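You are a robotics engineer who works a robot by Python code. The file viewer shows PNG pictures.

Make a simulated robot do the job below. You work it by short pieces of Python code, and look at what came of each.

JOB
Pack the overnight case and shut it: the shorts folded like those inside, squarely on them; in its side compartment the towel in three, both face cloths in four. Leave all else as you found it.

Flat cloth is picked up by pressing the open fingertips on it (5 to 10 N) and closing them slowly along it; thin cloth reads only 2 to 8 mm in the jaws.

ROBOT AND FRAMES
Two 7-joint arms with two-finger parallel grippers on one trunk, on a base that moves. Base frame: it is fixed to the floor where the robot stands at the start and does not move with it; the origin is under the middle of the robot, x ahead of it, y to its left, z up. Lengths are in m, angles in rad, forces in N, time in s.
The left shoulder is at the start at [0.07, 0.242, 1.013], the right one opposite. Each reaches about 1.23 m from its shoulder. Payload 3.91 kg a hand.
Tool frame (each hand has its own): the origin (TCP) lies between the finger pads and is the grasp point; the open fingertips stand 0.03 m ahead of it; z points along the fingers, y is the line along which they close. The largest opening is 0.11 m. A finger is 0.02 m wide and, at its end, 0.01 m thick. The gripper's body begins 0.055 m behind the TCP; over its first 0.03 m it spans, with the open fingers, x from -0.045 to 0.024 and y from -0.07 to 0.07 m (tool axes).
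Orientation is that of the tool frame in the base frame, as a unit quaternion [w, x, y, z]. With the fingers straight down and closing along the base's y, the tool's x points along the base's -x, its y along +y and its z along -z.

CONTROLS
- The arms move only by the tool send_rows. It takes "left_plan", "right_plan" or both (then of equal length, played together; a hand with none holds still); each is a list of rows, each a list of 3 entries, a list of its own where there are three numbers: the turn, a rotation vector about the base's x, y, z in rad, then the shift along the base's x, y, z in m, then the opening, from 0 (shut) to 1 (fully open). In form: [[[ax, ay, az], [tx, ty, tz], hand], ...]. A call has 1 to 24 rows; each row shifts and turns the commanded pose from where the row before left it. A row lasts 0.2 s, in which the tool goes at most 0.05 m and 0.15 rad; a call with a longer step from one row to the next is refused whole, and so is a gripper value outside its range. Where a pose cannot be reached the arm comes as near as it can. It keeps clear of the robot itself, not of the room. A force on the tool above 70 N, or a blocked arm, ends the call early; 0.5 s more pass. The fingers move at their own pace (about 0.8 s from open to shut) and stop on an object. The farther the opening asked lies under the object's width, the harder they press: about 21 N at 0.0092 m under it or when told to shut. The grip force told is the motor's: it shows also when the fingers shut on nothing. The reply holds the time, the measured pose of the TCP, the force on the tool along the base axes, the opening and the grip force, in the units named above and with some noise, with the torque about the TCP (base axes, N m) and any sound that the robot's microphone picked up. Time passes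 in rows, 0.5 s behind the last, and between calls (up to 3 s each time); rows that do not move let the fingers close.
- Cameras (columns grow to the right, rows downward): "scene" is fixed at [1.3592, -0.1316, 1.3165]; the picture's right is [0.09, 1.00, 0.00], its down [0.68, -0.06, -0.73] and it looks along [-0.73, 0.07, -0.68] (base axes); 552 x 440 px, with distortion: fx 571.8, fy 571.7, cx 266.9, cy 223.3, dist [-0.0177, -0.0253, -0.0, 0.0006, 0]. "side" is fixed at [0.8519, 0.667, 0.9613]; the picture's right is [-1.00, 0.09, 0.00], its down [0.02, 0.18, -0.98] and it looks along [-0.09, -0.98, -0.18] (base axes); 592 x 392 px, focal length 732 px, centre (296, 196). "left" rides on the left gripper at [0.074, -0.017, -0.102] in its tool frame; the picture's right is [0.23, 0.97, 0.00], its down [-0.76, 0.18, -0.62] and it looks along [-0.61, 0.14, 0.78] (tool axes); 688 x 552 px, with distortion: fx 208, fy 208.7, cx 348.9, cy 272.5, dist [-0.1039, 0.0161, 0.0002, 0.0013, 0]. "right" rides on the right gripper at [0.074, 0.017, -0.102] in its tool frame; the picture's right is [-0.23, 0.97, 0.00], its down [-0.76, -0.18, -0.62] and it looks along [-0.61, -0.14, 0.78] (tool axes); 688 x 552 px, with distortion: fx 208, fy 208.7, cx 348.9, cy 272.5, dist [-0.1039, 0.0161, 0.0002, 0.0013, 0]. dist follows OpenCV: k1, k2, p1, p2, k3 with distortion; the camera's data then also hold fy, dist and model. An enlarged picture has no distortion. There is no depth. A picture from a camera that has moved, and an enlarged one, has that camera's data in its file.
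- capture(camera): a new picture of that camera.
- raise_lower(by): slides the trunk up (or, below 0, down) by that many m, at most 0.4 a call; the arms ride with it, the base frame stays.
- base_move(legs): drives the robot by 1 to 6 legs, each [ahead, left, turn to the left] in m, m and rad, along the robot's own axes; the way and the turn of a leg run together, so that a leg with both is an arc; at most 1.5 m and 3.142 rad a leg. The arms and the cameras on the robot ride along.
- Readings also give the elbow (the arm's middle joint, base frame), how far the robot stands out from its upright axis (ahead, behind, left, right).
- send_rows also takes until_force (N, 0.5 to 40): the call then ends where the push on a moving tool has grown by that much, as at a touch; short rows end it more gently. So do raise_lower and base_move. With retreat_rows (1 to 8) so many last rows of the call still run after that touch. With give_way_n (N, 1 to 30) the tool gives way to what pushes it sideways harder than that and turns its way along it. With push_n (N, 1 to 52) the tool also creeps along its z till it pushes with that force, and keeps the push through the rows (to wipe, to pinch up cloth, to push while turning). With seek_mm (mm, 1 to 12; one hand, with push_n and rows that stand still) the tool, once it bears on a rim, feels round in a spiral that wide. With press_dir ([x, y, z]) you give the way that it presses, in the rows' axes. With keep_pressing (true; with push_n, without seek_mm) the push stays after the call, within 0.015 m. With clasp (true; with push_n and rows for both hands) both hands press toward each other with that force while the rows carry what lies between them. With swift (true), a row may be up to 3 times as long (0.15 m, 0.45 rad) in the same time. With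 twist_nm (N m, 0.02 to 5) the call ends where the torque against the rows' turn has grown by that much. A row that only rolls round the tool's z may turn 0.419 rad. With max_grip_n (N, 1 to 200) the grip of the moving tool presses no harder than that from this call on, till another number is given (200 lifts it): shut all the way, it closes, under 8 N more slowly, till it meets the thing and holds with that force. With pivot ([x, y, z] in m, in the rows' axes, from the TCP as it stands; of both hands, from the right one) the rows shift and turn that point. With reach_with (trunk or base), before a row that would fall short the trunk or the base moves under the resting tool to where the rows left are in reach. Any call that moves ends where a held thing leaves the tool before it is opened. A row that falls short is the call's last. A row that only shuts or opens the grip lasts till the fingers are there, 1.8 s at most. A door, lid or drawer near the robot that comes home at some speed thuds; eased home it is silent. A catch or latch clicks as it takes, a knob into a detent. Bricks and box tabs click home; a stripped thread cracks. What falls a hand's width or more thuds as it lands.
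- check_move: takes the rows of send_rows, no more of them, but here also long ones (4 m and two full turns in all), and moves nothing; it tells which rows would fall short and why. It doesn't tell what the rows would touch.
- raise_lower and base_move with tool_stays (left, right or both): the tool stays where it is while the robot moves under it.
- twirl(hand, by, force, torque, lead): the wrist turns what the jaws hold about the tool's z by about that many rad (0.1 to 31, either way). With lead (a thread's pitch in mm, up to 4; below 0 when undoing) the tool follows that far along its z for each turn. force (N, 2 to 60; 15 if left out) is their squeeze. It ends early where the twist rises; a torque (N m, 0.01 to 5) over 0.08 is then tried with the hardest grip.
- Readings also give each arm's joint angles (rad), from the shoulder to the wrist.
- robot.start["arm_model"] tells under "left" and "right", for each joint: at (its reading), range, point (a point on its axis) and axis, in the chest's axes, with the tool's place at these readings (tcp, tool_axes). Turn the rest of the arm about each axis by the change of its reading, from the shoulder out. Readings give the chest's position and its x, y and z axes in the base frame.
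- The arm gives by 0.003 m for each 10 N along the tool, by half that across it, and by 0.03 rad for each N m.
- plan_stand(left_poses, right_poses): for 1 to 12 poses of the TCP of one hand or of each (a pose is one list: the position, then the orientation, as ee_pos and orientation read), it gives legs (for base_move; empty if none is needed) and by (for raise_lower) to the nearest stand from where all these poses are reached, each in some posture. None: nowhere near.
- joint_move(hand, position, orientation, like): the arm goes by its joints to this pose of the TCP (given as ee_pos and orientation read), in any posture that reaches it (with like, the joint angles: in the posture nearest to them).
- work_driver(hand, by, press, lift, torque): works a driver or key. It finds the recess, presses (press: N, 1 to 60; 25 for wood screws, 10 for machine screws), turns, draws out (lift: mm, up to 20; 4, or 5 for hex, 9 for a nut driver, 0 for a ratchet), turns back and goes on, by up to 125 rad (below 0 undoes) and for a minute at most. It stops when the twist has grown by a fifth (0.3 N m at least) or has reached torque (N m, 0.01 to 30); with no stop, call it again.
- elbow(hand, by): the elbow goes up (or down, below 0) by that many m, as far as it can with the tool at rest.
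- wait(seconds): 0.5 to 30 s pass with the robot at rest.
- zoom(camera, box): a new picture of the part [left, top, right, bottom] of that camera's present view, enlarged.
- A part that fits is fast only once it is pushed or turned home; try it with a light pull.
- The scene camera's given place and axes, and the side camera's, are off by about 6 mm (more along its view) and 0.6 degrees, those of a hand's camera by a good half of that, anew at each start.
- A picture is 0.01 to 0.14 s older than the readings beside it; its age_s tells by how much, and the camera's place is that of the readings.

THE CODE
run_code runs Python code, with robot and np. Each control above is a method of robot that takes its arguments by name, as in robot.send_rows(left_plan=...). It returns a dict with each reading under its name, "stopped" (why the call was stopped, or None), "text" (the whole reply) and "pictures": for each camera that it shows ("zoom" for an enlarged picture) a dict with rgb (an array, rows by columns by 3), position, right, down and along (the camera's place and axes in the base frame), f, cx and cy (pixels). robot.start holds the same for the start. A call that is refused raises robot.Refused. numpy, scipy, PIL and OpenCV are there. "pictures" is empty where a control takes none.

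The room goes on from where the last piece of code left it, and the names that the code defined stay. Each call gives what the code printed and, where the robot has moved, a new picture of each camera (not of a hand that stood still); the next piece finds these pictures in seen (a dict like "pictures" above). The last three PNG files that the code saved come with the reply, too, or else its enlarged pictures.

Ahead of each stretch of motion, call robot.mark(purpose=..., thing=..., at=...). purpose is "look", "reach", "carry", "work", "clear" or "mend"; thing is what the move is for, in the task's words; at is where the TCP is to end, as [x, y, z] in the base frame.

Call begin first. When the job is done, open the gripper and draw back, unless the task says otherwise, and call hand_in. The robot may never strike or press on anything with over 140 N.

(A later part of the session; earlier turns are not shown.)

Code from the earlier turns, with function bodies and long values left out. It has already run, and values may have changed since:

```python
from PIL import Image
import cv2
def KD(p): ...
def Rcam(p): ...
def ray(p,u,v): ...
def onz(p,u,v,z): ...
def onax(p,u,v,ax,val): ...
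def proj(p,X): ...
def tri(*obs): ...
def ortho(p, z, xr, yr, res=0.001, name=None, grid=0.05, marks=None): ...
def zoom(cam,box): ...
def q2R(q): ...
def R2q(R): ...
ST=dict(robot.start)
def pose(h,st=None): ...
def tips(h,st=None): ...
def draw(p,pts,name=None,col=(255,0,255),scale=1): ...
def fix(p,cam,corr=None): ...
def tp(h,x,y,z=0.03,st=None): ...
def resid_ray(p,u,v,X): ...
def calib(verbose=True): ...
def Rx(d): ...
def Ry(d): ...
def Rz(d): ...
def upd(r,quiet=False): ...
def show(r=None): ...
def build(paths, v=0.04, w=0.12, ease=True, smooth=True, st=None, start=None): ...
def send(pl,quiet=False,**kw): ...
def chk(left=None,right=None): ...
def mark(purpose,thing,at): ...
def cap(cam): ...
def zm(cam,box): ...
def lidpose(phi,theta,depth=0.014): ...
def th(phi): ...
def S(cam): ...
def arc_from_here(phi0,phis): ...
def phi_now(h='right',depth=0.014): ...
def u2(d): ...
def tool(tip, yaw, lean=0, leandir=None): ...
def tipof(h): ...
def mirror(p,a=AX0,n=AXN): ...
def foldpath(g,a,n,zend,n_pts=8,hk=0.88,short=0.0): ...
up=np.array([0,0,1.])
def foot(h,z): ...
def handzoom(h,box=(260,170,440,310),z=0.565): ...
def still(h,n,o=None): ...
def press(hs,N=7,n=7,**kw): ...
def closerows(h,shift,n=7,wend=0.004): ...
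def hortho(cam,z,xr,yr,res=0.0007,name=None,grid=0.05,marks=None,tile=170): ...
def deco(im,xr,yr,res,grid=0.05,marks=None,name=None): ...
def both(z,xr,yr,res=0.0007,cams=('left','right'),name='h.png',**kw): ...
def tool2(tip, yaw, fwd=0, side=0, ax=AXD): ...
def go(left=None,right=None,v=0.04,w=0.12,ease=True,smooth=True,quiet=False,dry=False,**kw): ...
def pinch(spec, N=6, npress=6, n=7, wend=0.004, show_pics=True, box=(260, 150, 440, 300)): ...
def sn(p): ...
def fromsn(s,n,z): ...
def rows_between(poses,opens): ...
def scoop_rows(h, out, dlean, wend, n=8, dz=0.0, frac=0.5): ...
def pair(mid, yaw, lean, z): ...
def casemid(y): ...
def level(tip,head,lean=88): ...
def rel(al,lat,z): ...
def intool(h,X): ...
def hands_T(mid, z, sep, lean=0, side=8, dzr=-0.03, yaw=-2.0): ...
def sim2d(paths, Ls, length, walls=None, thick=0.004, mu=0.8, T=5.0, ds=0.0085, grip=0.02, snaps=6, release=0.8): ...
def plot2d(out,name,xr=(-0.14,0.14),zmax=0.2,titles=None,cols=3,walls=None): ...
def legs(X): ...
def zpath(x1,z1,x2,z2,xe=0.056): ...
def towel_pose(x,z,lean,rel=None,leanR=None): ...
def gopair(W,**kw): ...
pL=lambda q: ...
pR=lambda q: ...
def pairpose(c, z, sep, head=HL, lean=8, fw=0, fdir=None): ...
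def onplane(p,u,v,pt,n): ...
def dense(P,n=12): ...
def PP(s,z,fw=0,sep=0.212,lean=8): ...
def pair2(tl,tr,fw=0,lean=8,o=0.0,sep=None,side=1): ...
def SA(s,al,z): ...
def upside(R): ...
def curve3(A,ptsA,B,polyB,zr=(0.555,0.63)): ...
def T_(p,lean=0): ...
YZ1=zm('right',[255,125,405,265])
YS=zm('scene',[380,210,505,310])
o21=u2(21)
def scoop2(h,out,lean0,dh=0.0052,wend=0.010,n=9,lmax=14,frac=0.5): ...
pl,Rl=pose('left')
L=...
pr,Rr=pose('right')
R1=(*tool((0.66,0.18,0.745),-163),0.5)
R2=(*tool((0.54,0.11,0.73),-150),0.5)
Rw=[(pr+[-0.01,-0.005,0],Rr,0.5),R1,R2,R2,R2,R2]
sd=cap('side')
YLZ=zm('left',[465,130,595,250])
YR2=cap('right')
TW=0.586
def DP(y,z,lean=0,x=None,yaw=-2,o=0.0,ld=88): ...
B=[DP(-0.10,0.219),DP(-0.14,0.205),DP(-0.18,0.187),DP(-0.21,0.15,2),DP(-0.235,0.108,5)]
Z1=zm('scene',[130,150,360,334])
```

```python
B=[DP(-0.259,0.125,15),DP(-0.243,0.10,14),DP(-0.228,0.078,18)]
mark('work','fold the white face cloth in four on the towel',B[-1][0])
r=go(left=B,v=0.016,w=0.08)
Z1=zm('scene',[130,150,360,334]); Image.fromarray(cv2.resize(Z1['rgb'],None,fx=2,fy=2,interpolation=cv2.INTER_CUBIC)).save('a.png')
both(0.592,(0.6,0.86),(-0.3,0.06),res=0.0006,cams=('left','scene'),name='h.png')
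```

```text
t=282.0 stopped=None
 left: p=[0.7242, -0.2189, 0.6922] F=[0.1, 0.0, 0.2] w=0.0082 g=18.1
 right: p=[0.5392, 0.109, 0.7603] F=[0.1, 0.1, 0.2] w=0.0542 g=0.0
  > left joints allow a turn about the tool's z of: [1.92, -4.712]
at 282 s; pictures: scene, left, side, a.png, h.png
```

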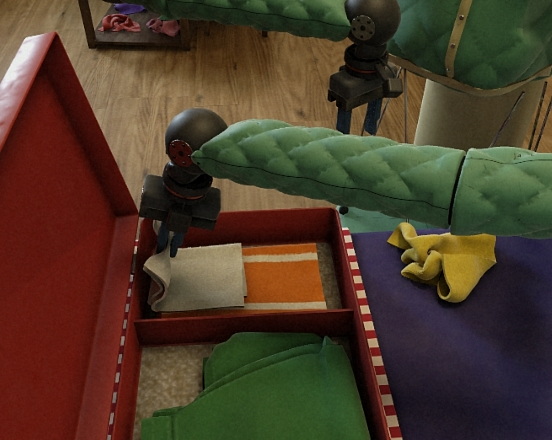

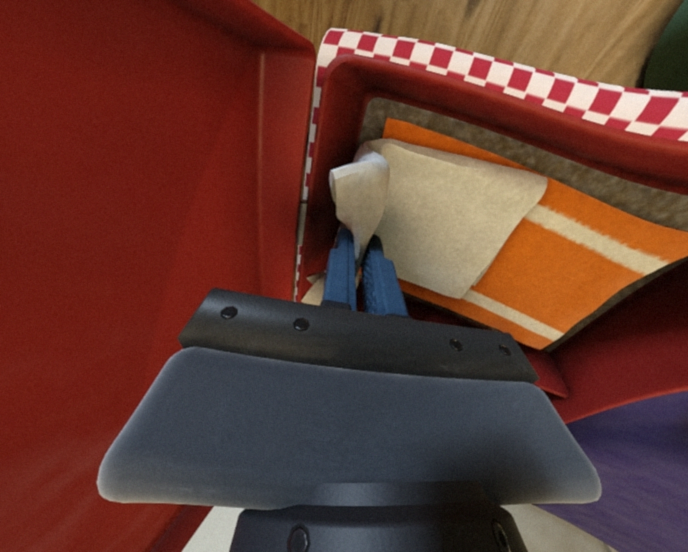

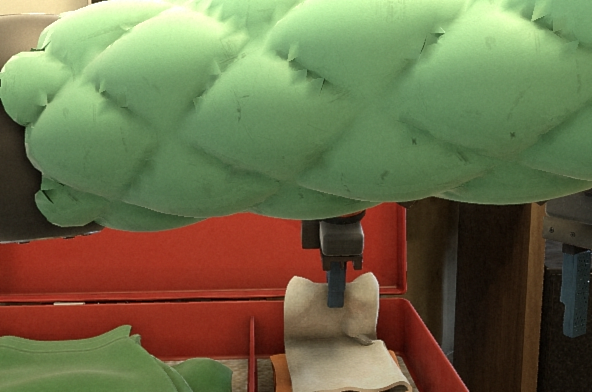

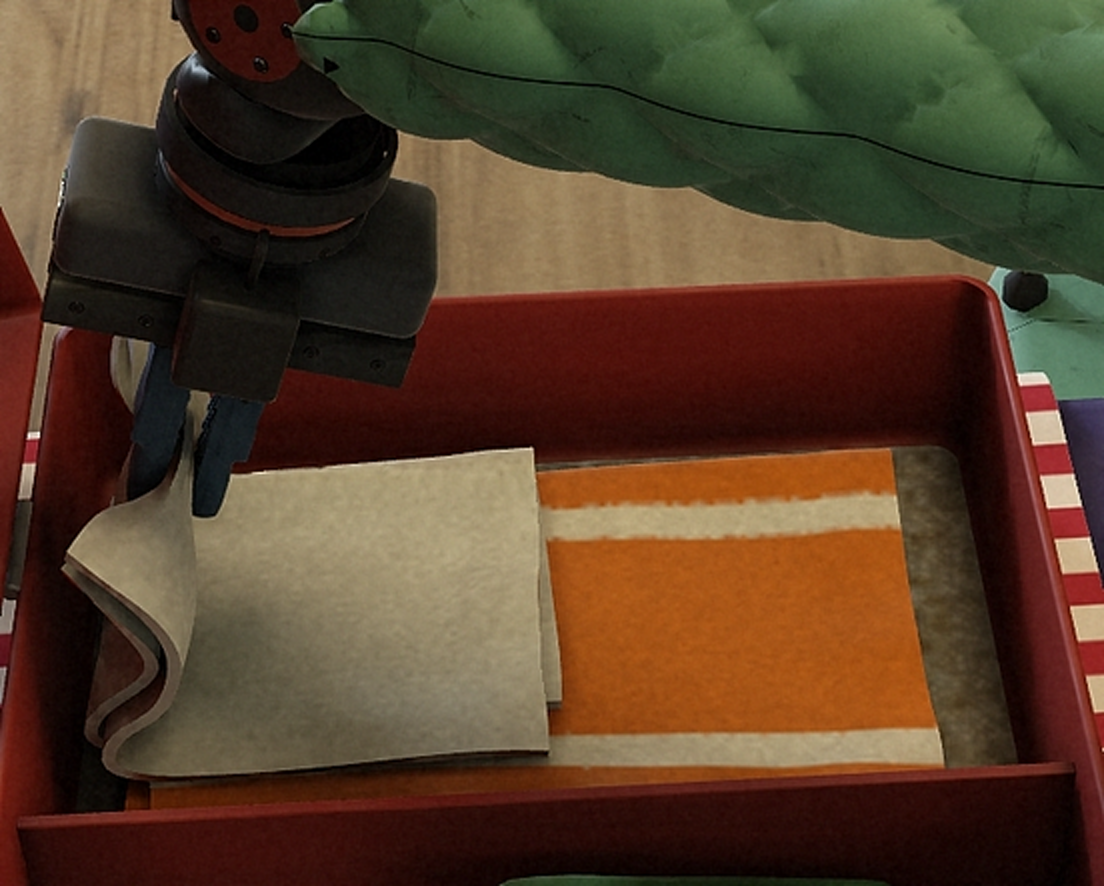

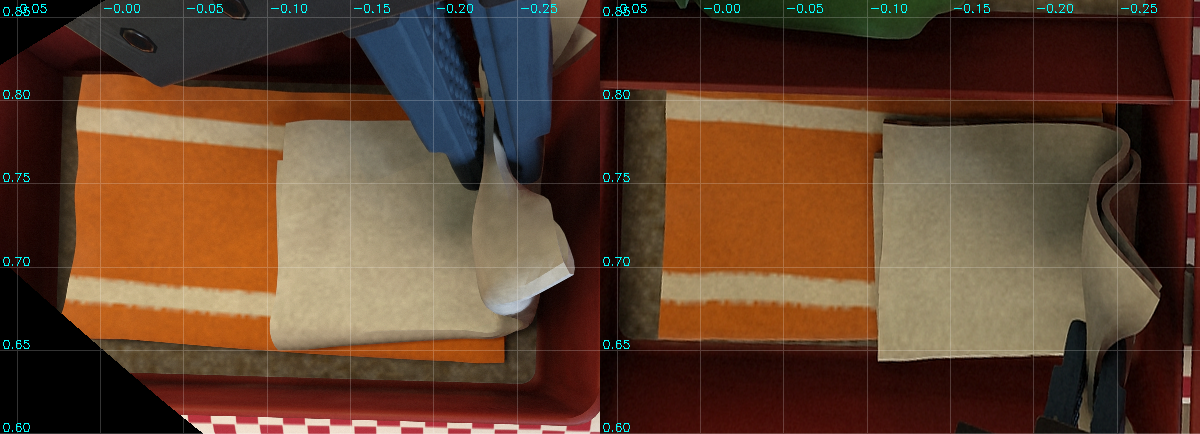

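```python
B=[DP(-0.205,0.057,26),DP(-0.18,0.039,35),DP(-0.161,0.028,40)]
mark('work','fold the white face cloth in four on the towel',B[-1][0])
r=go(left=B,v=0.016,w=0.08)
Z1=zm('scene',[130,190,310,334]); Image.fromarray(cv2.resize(Z1['rgb'],None,fx=2,fy=2,interpolation=cv2.INTER_CUBIC)).save('a.png')
both(0.595,(0.6,0.86),(-0.3,0.06),res=0.0006,cams=('left','scene'),name='h.png')
```

```text
t=284.0 stopped=None
 left: p=[0.7269, -0.1423, 0.6372] F=[0.0, 0.3, -0.1] w=0.008 g=17.7
 right: p=[0.5396, 0.1093, 0.7604] F=[0.1, 0.1, 0.1] w=0.0542 g=0.1
  > left joints allow a turn about the tool's z of: [3.316, -4.887]
at 284 s; pictures: scene, left, side, a.png, h.png
```

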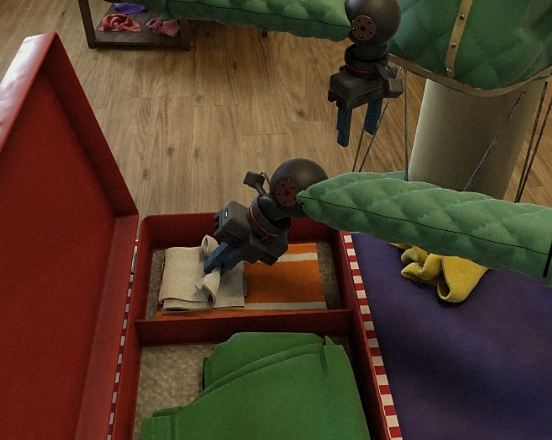

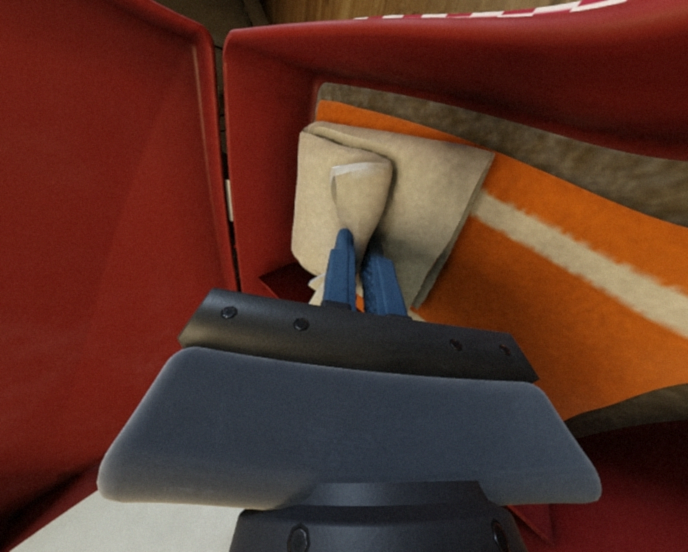

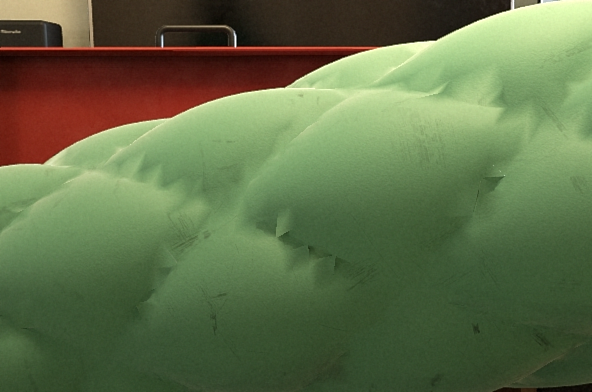

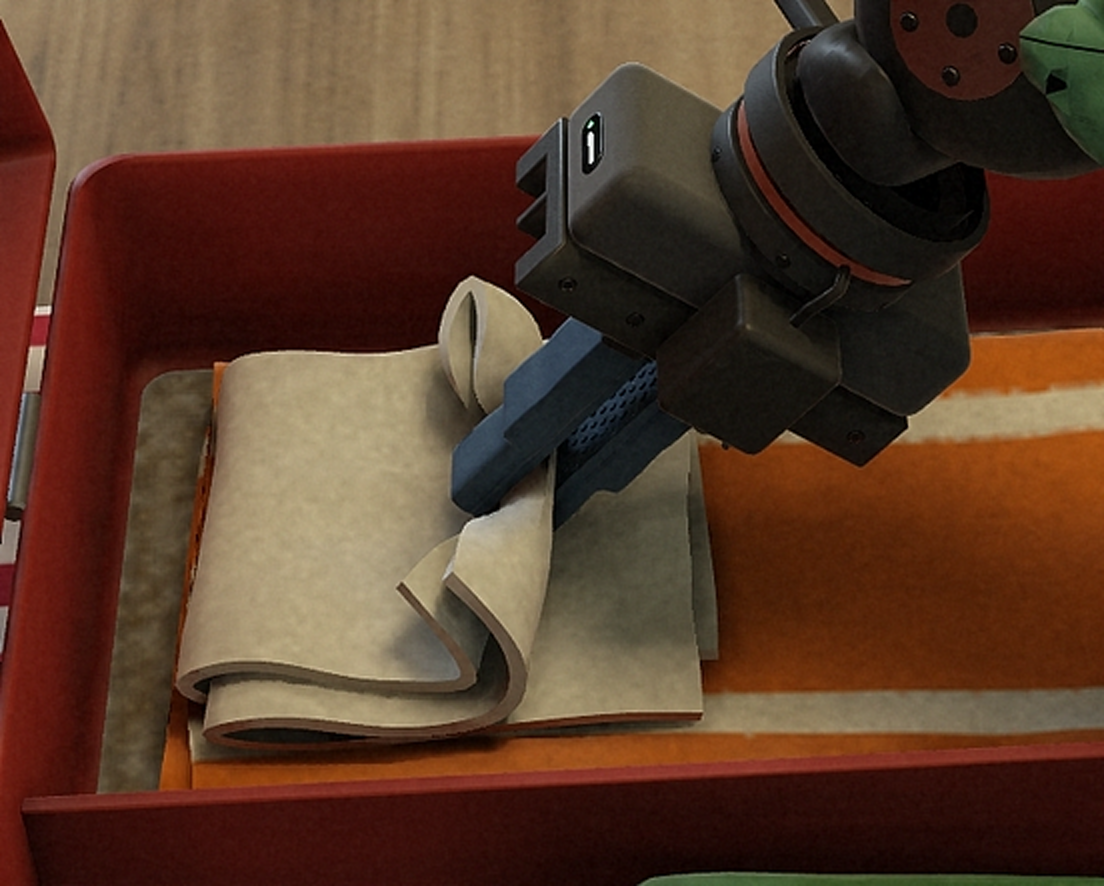

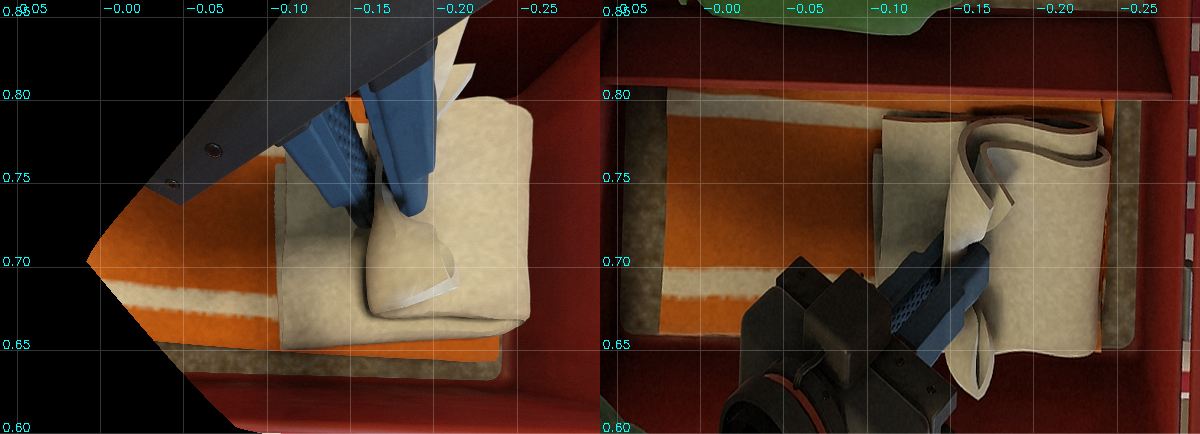

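```python
YRZ2=zm('right',[120,0,350,150])
Image.fromarray(np.hstack([YZ1['rgb'],YRZ2['rgb']]) if YZ1['rgb'].shape[0]==YRZ2['rgb'].shape[0] else np.hstack([YZ1['rgb'][:548],YRZ2['rgb'][:548]])).save('a.png')
Image.fromarray(cv2.resize(YS['rgb'],None,fx=2,fy=2,interpolation=cv2.INTER_CUBIC)).save('b.png')
Image.fromarray(YLZ['rgb']).save('c.png')
print(YZ1['rgb'].shape,YRZ2['rgb'].shape,YZ1['position'],YRZ2['position'],YLZ['position'])
```

```text
(548, 688, 3) (548, 688, 3) [0.8174 0.2137 0.8843] [0.615  0.1299 0.8644] [ 0.6534 -0.1009  0.9635]
at 284 s; pictures: a.png, b.png, c.png
```

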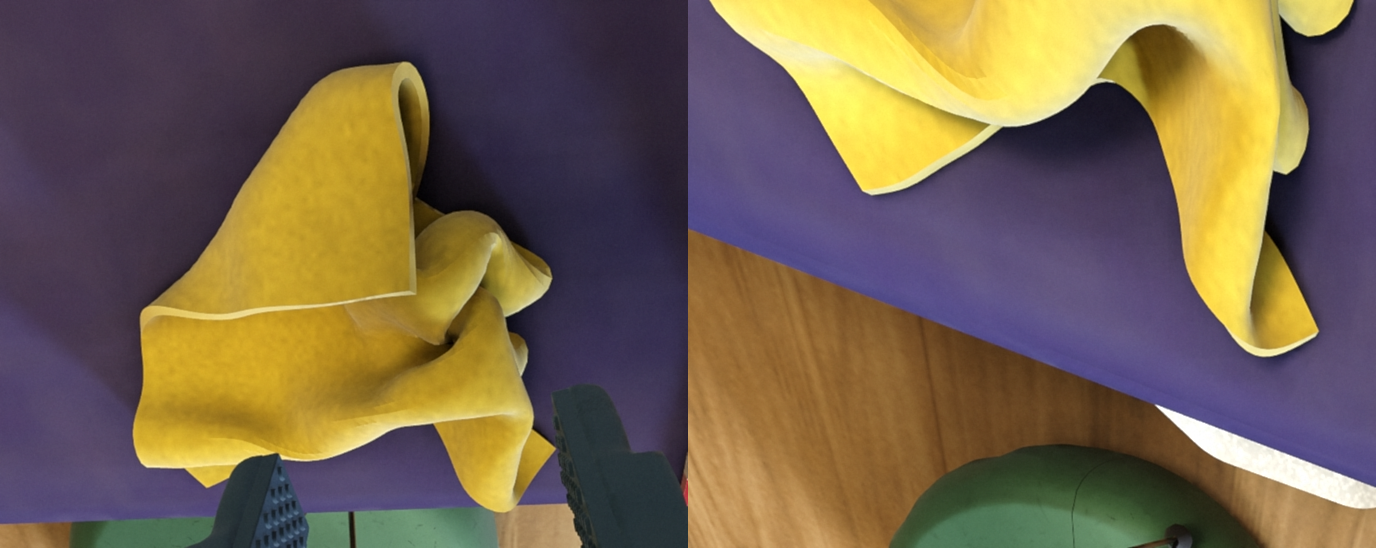

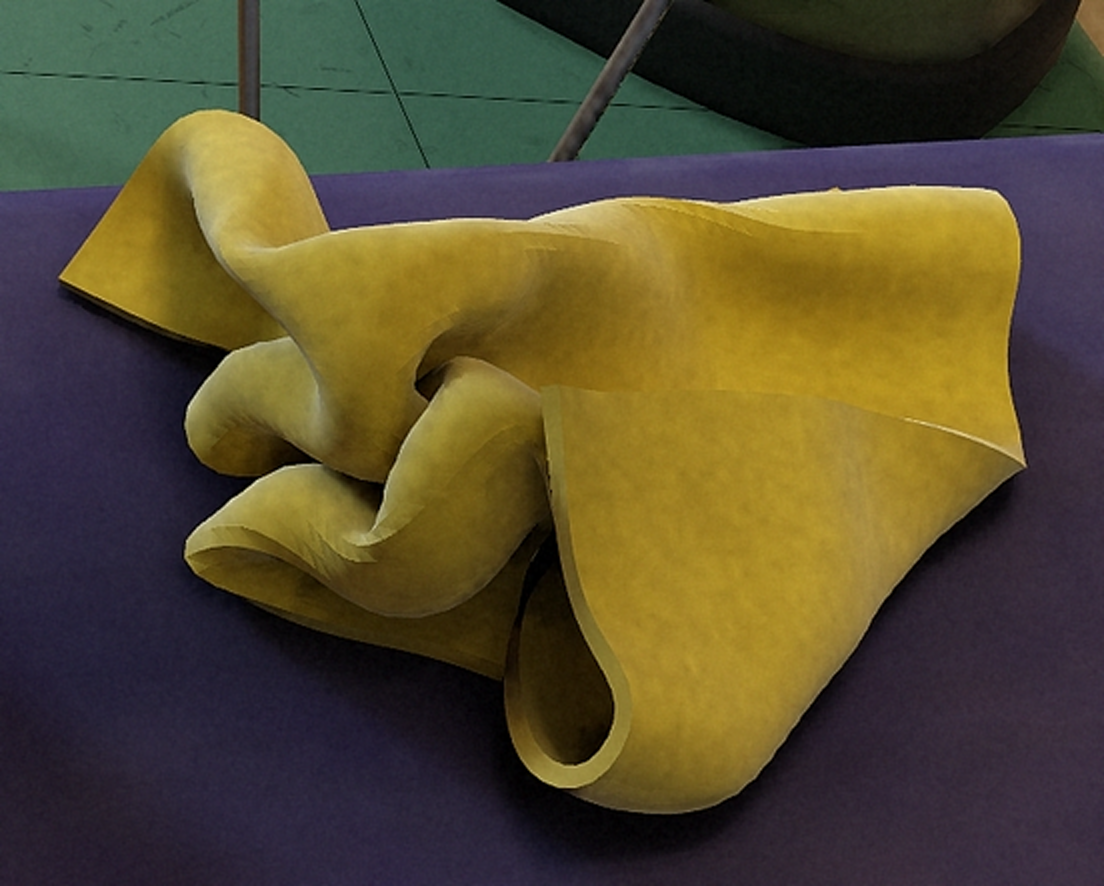

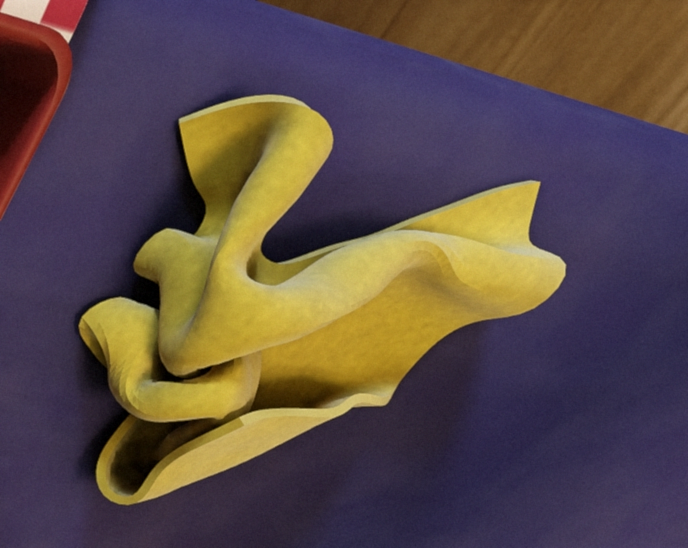

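```python
print('Yd',tri((YZ1,414,292),(YS,545/2,389/2),(YLZ,243,418)))
print('edge end',tri((YZ1,143,314),(YS,1025/2,467/2),(YLZ,388,402)))
print('Ya',tri((YZ1,556,448),(YS,59/2,279/2),(YLZ,179,121),(YRZ2,630,333)))
print('Yc',tri((YZ1,208,486),(YS,835/2,189/2),(YLZ,539,182),(YRZ2,180,192)))
eS=np.array([(545,389),(620,390),(720,391),(820,398),(900,417),(970,440),(1025,467)])/2
print('held edge')
for o in curve3(YZ1,[(400,294),(370,298),(340,303),(300,307),(260,312),(220,317),(180,313)],YS,eS): print(o)
eS2=np.array([(550,389),(556,450),(563,530),(582,600),(612,660),(623,705),(605,755),(570,778)])/2
print('side edge')
for o in curve3(YZ1,[(413,270),(412,230),(410,190),(404,150),(397,110),(397,80)],YS,eS2): print(o)
print('ridge under',tri((YZ1,440,342),(YS,462/2,359/2)), tri((YZ1,497,234),(YS,362/2,545/2)))
```

```text
Yd (array([0.7355, 0.2225, 0.6264]), [0.0011, 0.001, 0.0006])
edge end (array([0.7229, 0.3331, 0.5811]), [0.0032, 0.0019, 0.002])
Ya (array([0.6381, 0.1613, 0.5642]), [0.0009, 0.0019, 0.0003, 0.001])
Yc (array([0.6278, 0.333 , 0.5639]), [0.0008, 0.0023, 0.0005, 0.0021])
held edge
(array([0.735 , 0.2262, 0.6254]), np.float64(0.4))
(array([0.7333, 0.2368, 0.6222]), np.float64(0.0))
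(array([0.7311, 0.2478, 0.6186]), np.float64(0.1))
(array([0.7296, 0.2626, 0.6154]), np.float64(0.6))
(array([0.7267, 0.2786, 0.6094]), np.float64(0.3))
(array([0.7229, 0.2962, 0.6006]), np.float64(0.2))
(array([0.7228, 0.3137, 0.5926]), np.float64(0.6))
side edge
(array([0.7438, 0.2212, 0.6298]), np.float64(0.8))
(array([0.7542, 0.2208, 0.6222]), np.float64(0.3))
(array([0.7647, 0.2208, 0.615 ]), np.float64(0.2))
(array([0.7753, 0.222 , 0.609 ]), np.float64(0.4))
(array([0.7863, 0.2234, 0.6078]), np.float64(0.4))
(array([0.7923, 0.2235, 0.5846]), np.float64(0.3))
ridge under (array([0.7148, 0.2147, 0.6152]), [0.0017, 0.0017]) (array([0.7446, 0.1911, 0.5957]), [0.0001, 0.0001])
at 284 s; pictures: none, as the robot has not moved
```

```python
def frame(z,x):
    z=np.array(z,float); z/=np.linalg.norm(z); x=np.array(x,float); x-=z*(x@z); x/=np.linalg.norm(x)
    return np.stack([x,np.cross(z,x),z],1)
def atR(tip,R): return np.array(tip,float)-R[:,2]*0.03,R
RY=frame([0.669,0.0,-0.743],[-0.12,0.95,-0.22])
TY=np.array([0.751,0.247,0.610])-RY[:,1]*np.sign(RY[2,1])*0.002
print(RY.round(3))
chk(right=[(*atR(TY-RY[:,2]*0.07,RY),0),(*atR(TY,RY),0),(*tool((0.83,0.22,0.95),-130),0)])
for hd in(30,45,60,75):
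    t=np.array([0.83,0.22,0.76])+u2(hd)*0.2
    print(hd); chk(left=[(*tool((0.8,0.02,0.8),10,30,80),0),(*tool(t,hd,75,hd),0),(*tool(t-u2(hd)*0.15-up*0.05,hd,80,hd),0)])
```

```text
[[-0.179  0.721  0.669]
 [ 0.97   0.241  0.   ]
 [-0.162  0.649 -0.743]]
right hand would fall short: row 3 (row 3: the arm would meet the other arm; short by 0.156 m and 0.506 rad; another posture of the arm reaches the last pose; with reach_with the robot looks for a place from which the rows are in reach)
30
every row is in reach
45
every row is in reach
60
every row is in reach
75
every row is in reach
at 284 s; pictures: scene, side
```

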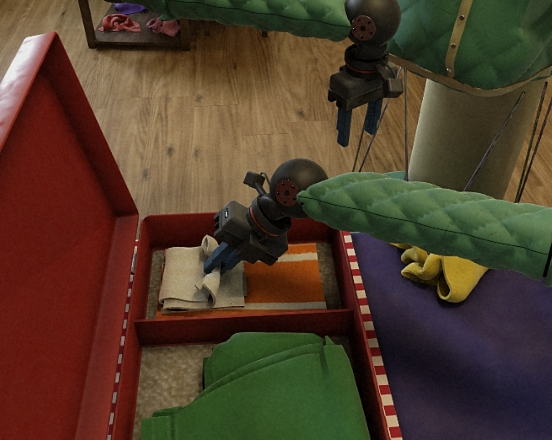

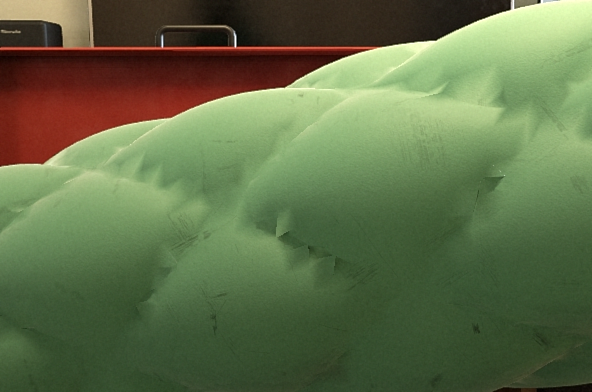

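```python
pl,Rl=pose('left'); u=upside(Rl)
mark('clear','white face cloth',pl-Rl[:,2]*0.09)
rows=[[[0,0,0],[0,0.003,0],0.0],[[0,0,0],[0,0.003,0],0.0],[[0,0,0],list(map(float,u*0.002)),0.16],[[0,0,0],list(map(float,u*0.004)),0.26],[[0,0,0],list(map(float,u*0.003)),0.32],[[0,0,0],[0,0,0],0.32]]
rows+=[[[0,0,0],list(map(float,-Rl[:,2]*d)),0.32] for d in(0.006,0.012,0.02,0.025,0.02,0.01)]
r=send({'left_plan':rows})
Z1=zm('scene',[130,190,310,334]); Image.fromarray(cv2.resize(Z1['rgb'],None,fx=2,fy=2,interpolation=cv2.INTER_CUBIC)).save('a.png')
both(0.602,(0.6,0.86),(-0.3,0.06),res=0.0006,cams=('left','scene'),name='h.png')
```

```text
t=286.9 stopped=None
 left: p=[0.7284, -0.0829, 0.7139] F=[-0.1, 0.0, 0.0] w=0.035 g=0.0
 right: p=[0.5396, 0.1094, 0.7605] F=[0.3, -0.2, 0.1] w=0.0542 g=0.1
  > left joints allow a turn about the tool's z of: [3.142, -4.887]
at 287 s; pictures: scene, left, side, a.png, h.png
```

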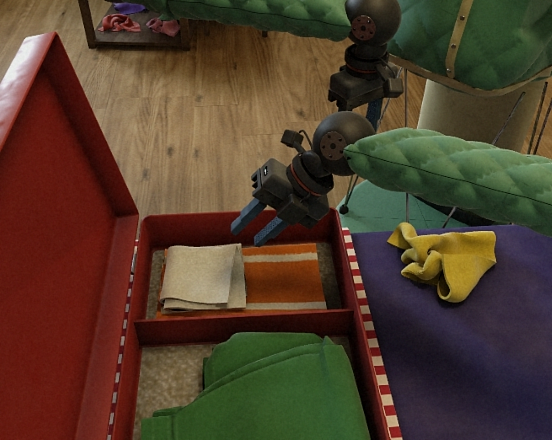

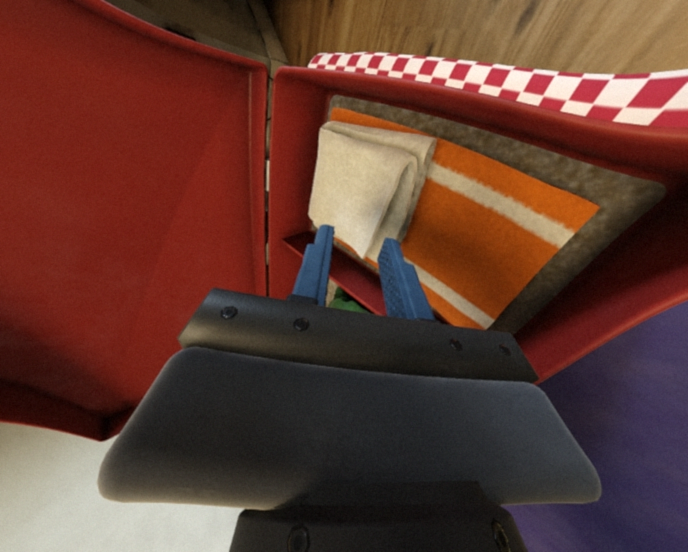

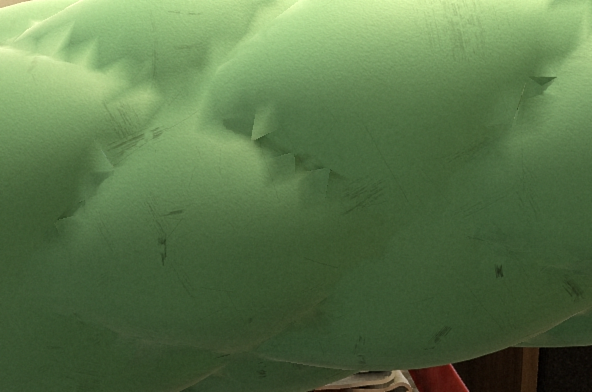

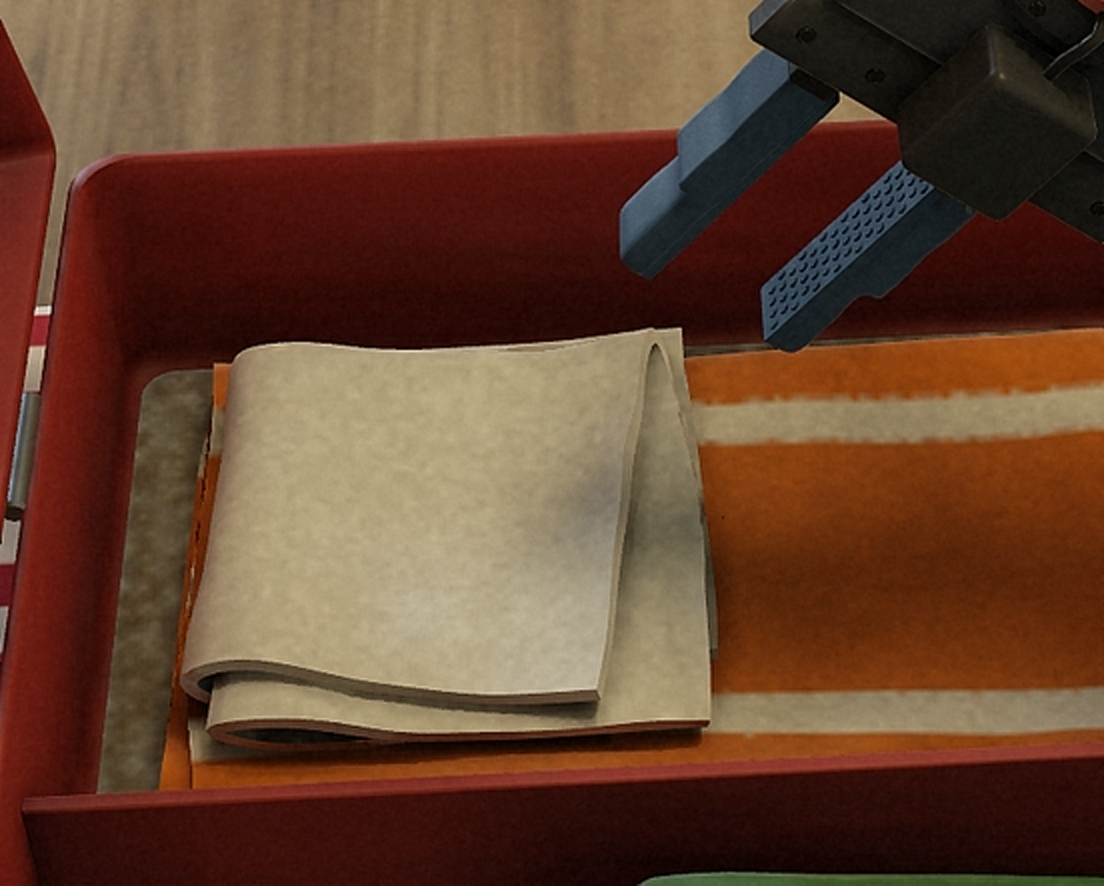

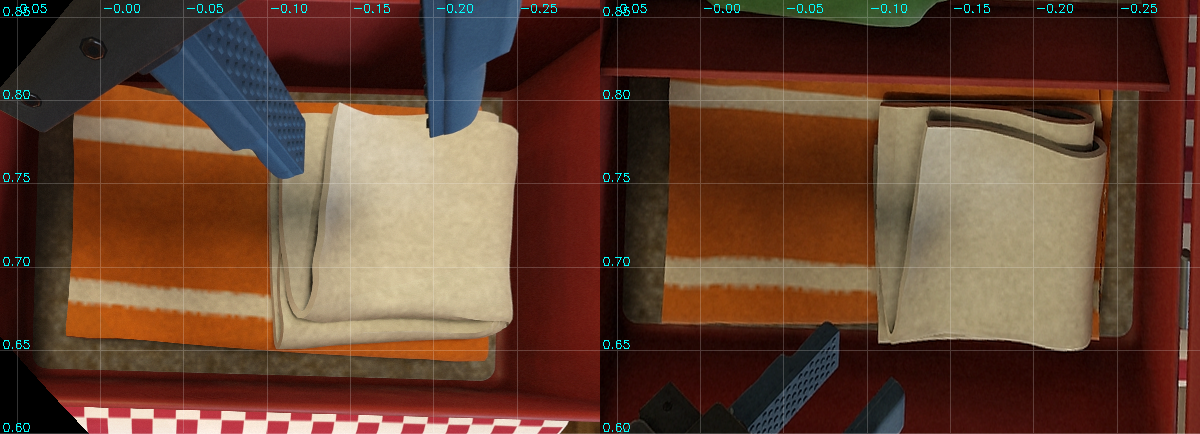

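```python
pr,Rr=pose('right')
L=[(*tool((0.77,0.03,0.78),12,45,75),0.33),(*tool((0.90,0.24,0.79),33,62,55),0.35),(*tool((0.97,0.35,0.77),43,73,46),0.36),(*tool((0.98,0.37,0.76),45,75,45),0.36)]
Rw=[(pr+[0.003,0.003,0],Rr,0.5),(*tool((0.60,0.17,0.725),-128,16,180),0.4),(*atR(TY-RY[:,2]*0.08,RY),0.28),(*atR(TY-RY[:,2]*0.036,RY),0.28)]
go(left=L,right=Rw,v=0.035,dry=True)
mark('reach','yellow face cloth',atR(TY,RY)[0])
r=go(left=L,right=Rw,v=0.035)
Z=zm('right',[250,130,450,290]); 
Tf=np.array([TY+RY[:,1]*s*w+RY[:,0]*x for s in(-1,1) for w in(0.015,0.025) for x in(-.01,.01)])
Image.fromarray(draw(Z,Tf)).save('h.png')
Z1=zm('scene',[380,190,520,310]); Image.fromarray(draw(Z1,Tf,scale=2)).save('a.png')
```

```text
rows 23 CHECK: every row is in reach
t=292.5 stopped=None
 left: p=[1.0013, 0.3904, 0.7673] F=[-0.5, 0.1, 0.5] w=0.0381 g=0.1
 right: p=[0.7056, 0.247, 0.6571] F=[1.4, 0.2, -0.2] w=0.0322 g=0.1
  > left joints allow a turn about the tool's z of: [1.047, -4.887]
  > right joints allow a turn about the tool's z of: [4.014, -1.92]
at 293 s; pictures: scene, right, left, side, h.png, a.png
```

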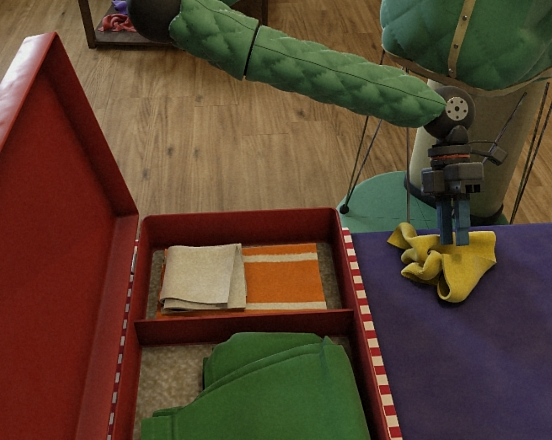

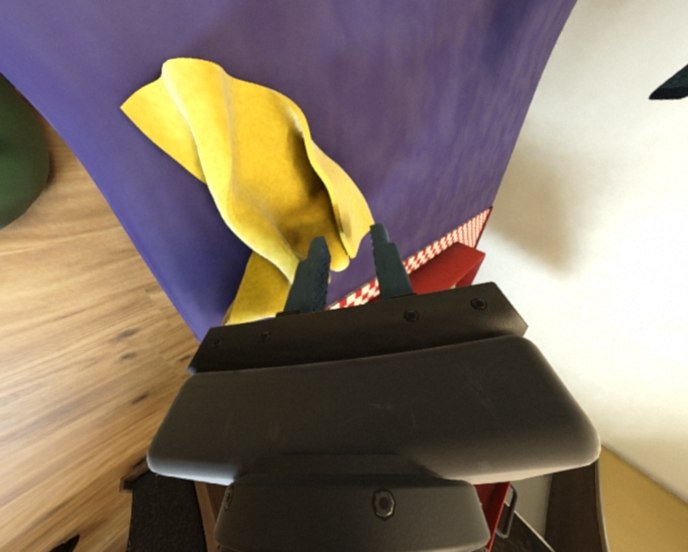

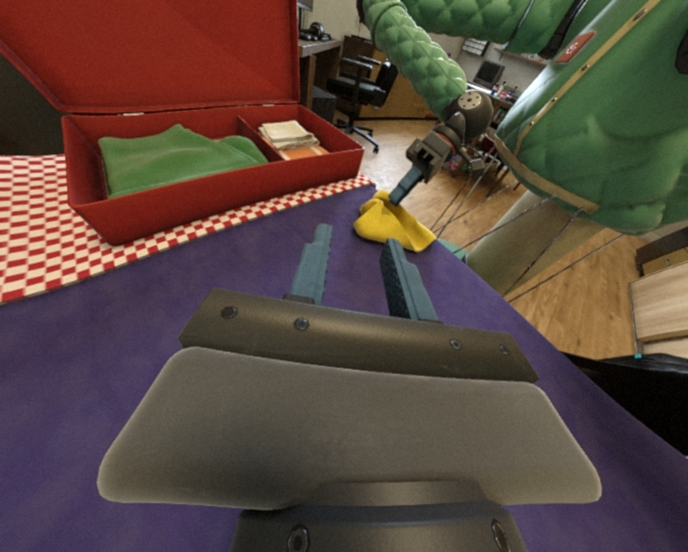

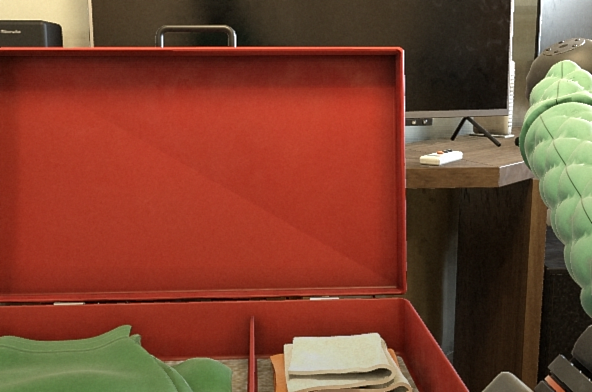

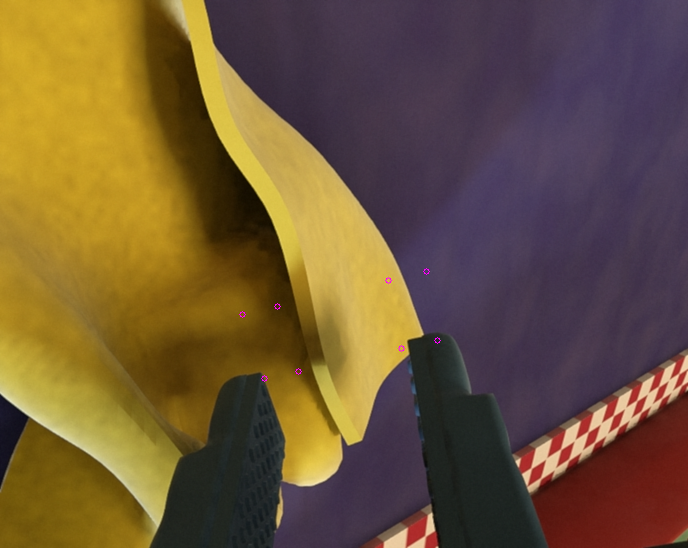

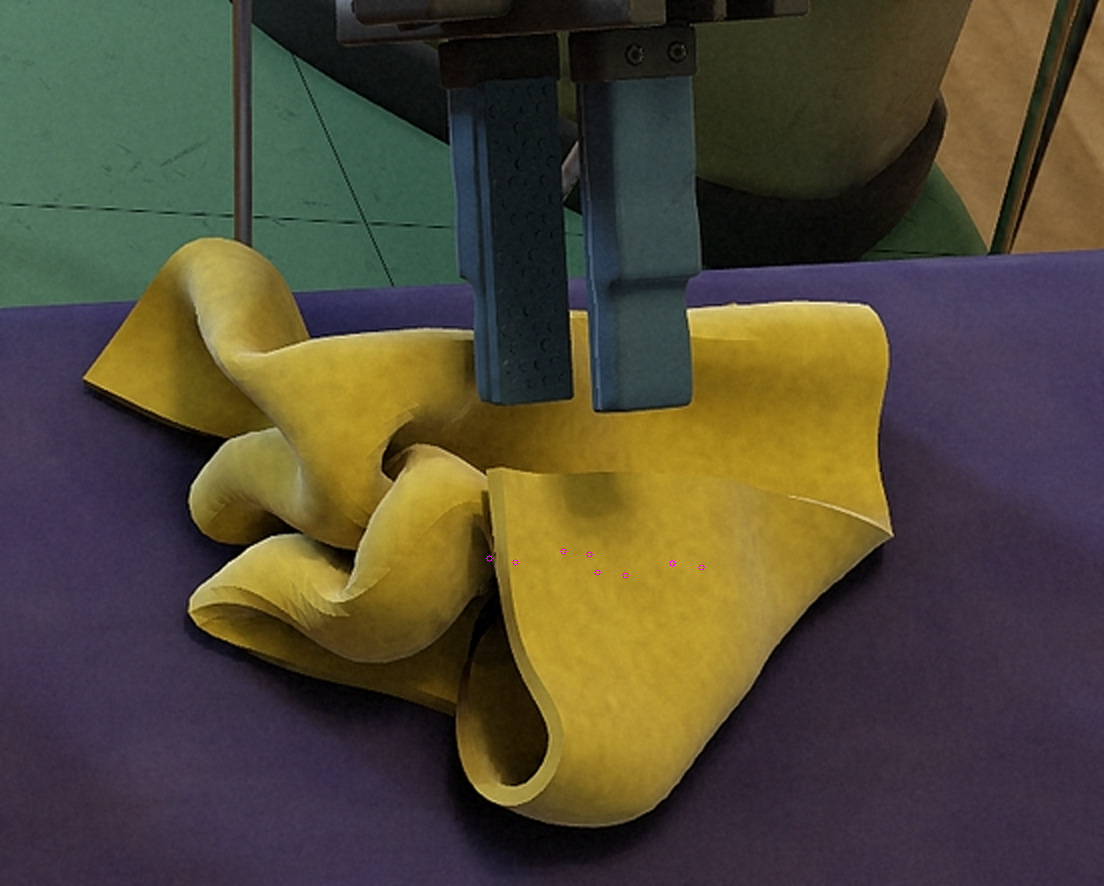

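```python
d=RY[:,2]*0.039+RY[:,0]*0.001
rows=[[[0,0,0],list(map(float,d*k)),0.28] for k in(0.2,0.3,0.3,0.2)]+[[[0,0,0],[0,0,0],o] for o in(0.2,0.1,0.0,0.0,0.0)]
r=send({'right_plan':rows})
Z=zm('right',[250,130,450,290]); Image.fromarray(Z['rgb']).save('h.png')
Z1=zm('scene',[380,190,520,310]); Image.fromarray(cv2.resize(Z1['rgb'],None,fx=2,fy=2,interpolation=cv2.INTER_CUBIC)).save('a.png')
```

```text
t=300.0 stopped=None
 left: p=[1.0007, 0.3904, 0.7678] F=[-0.5, -0.1, 0.4] w=0.0381 g=0.0
 right: p=[0.7316, 0.2477, 0.6275] F=[1.5, 0.1, -0.3] w=0.0035 g=6.3
  > right joints allow a turn about the tool's z of: [4.014, -1.745]
at 300 s; pictures: scene, right, side, h.png, a.png
```

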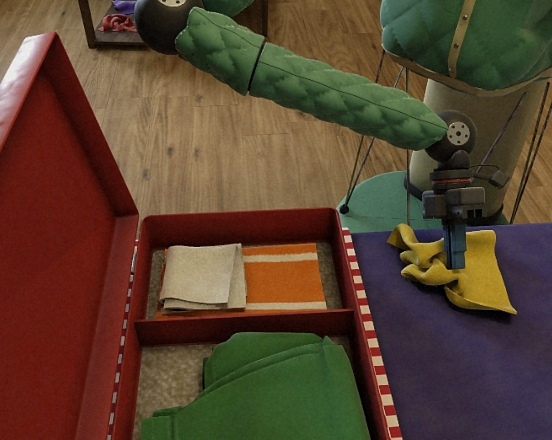

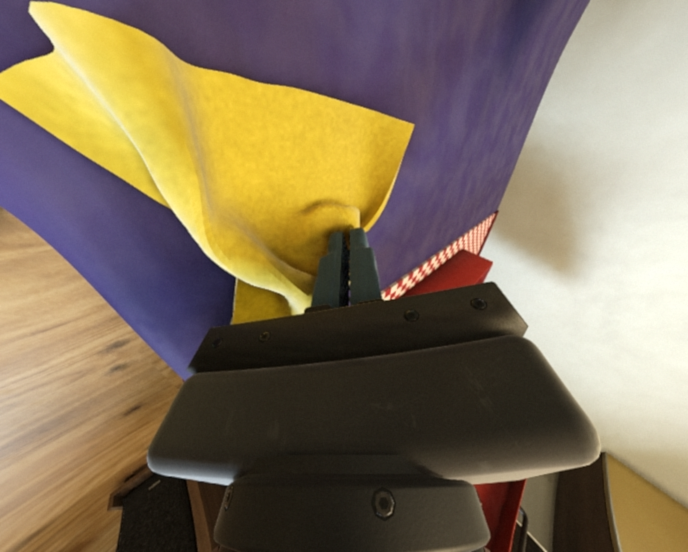

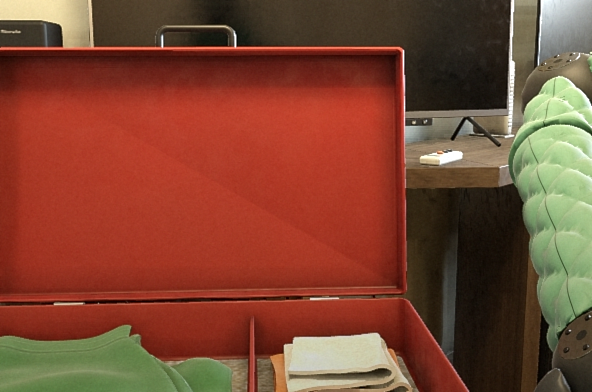

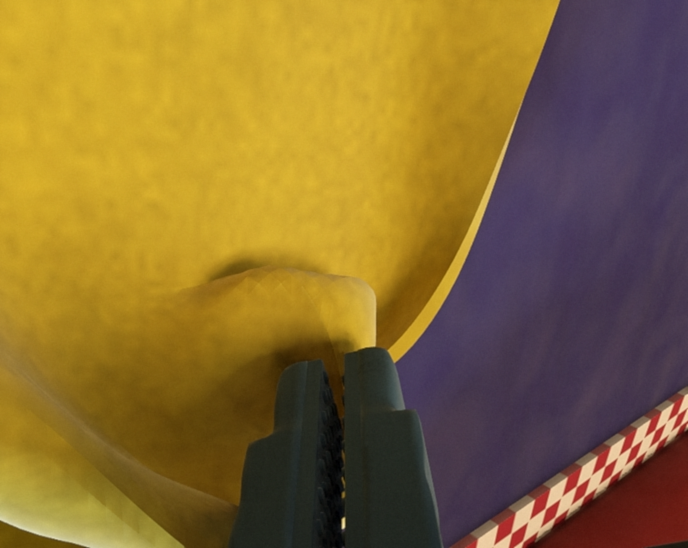

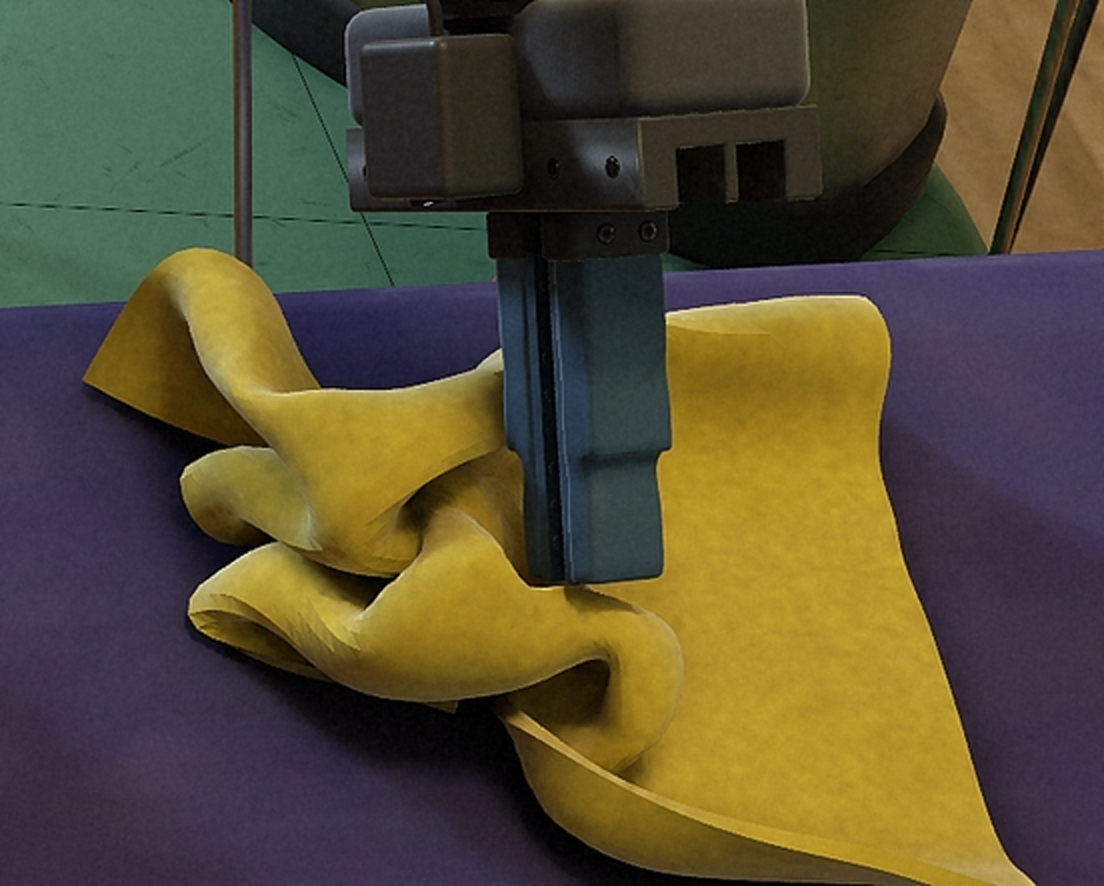

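```python
r=robot.capture(camera='right'); print({k:v for k,v in r.items() if 'right' in k and ('width' in k or 'grip' in k)})
A1=zm('scene',[400,215,530,325]); A2=zm('right',[230,60,450,260]); A3=zm('left',[320,170,450,270])
Image.fromarray(cv2.resize(A1['rgb'],None,fx=2,fy=2,interpolation=cv2.INTER_CUBIC)).save('a.png')
Image.fromarray(np.hstack([A2['rgb'],A3['rgb']])).save('b.png')
```

```text
{}
at 300 s; pictures: a.png, b.png
```

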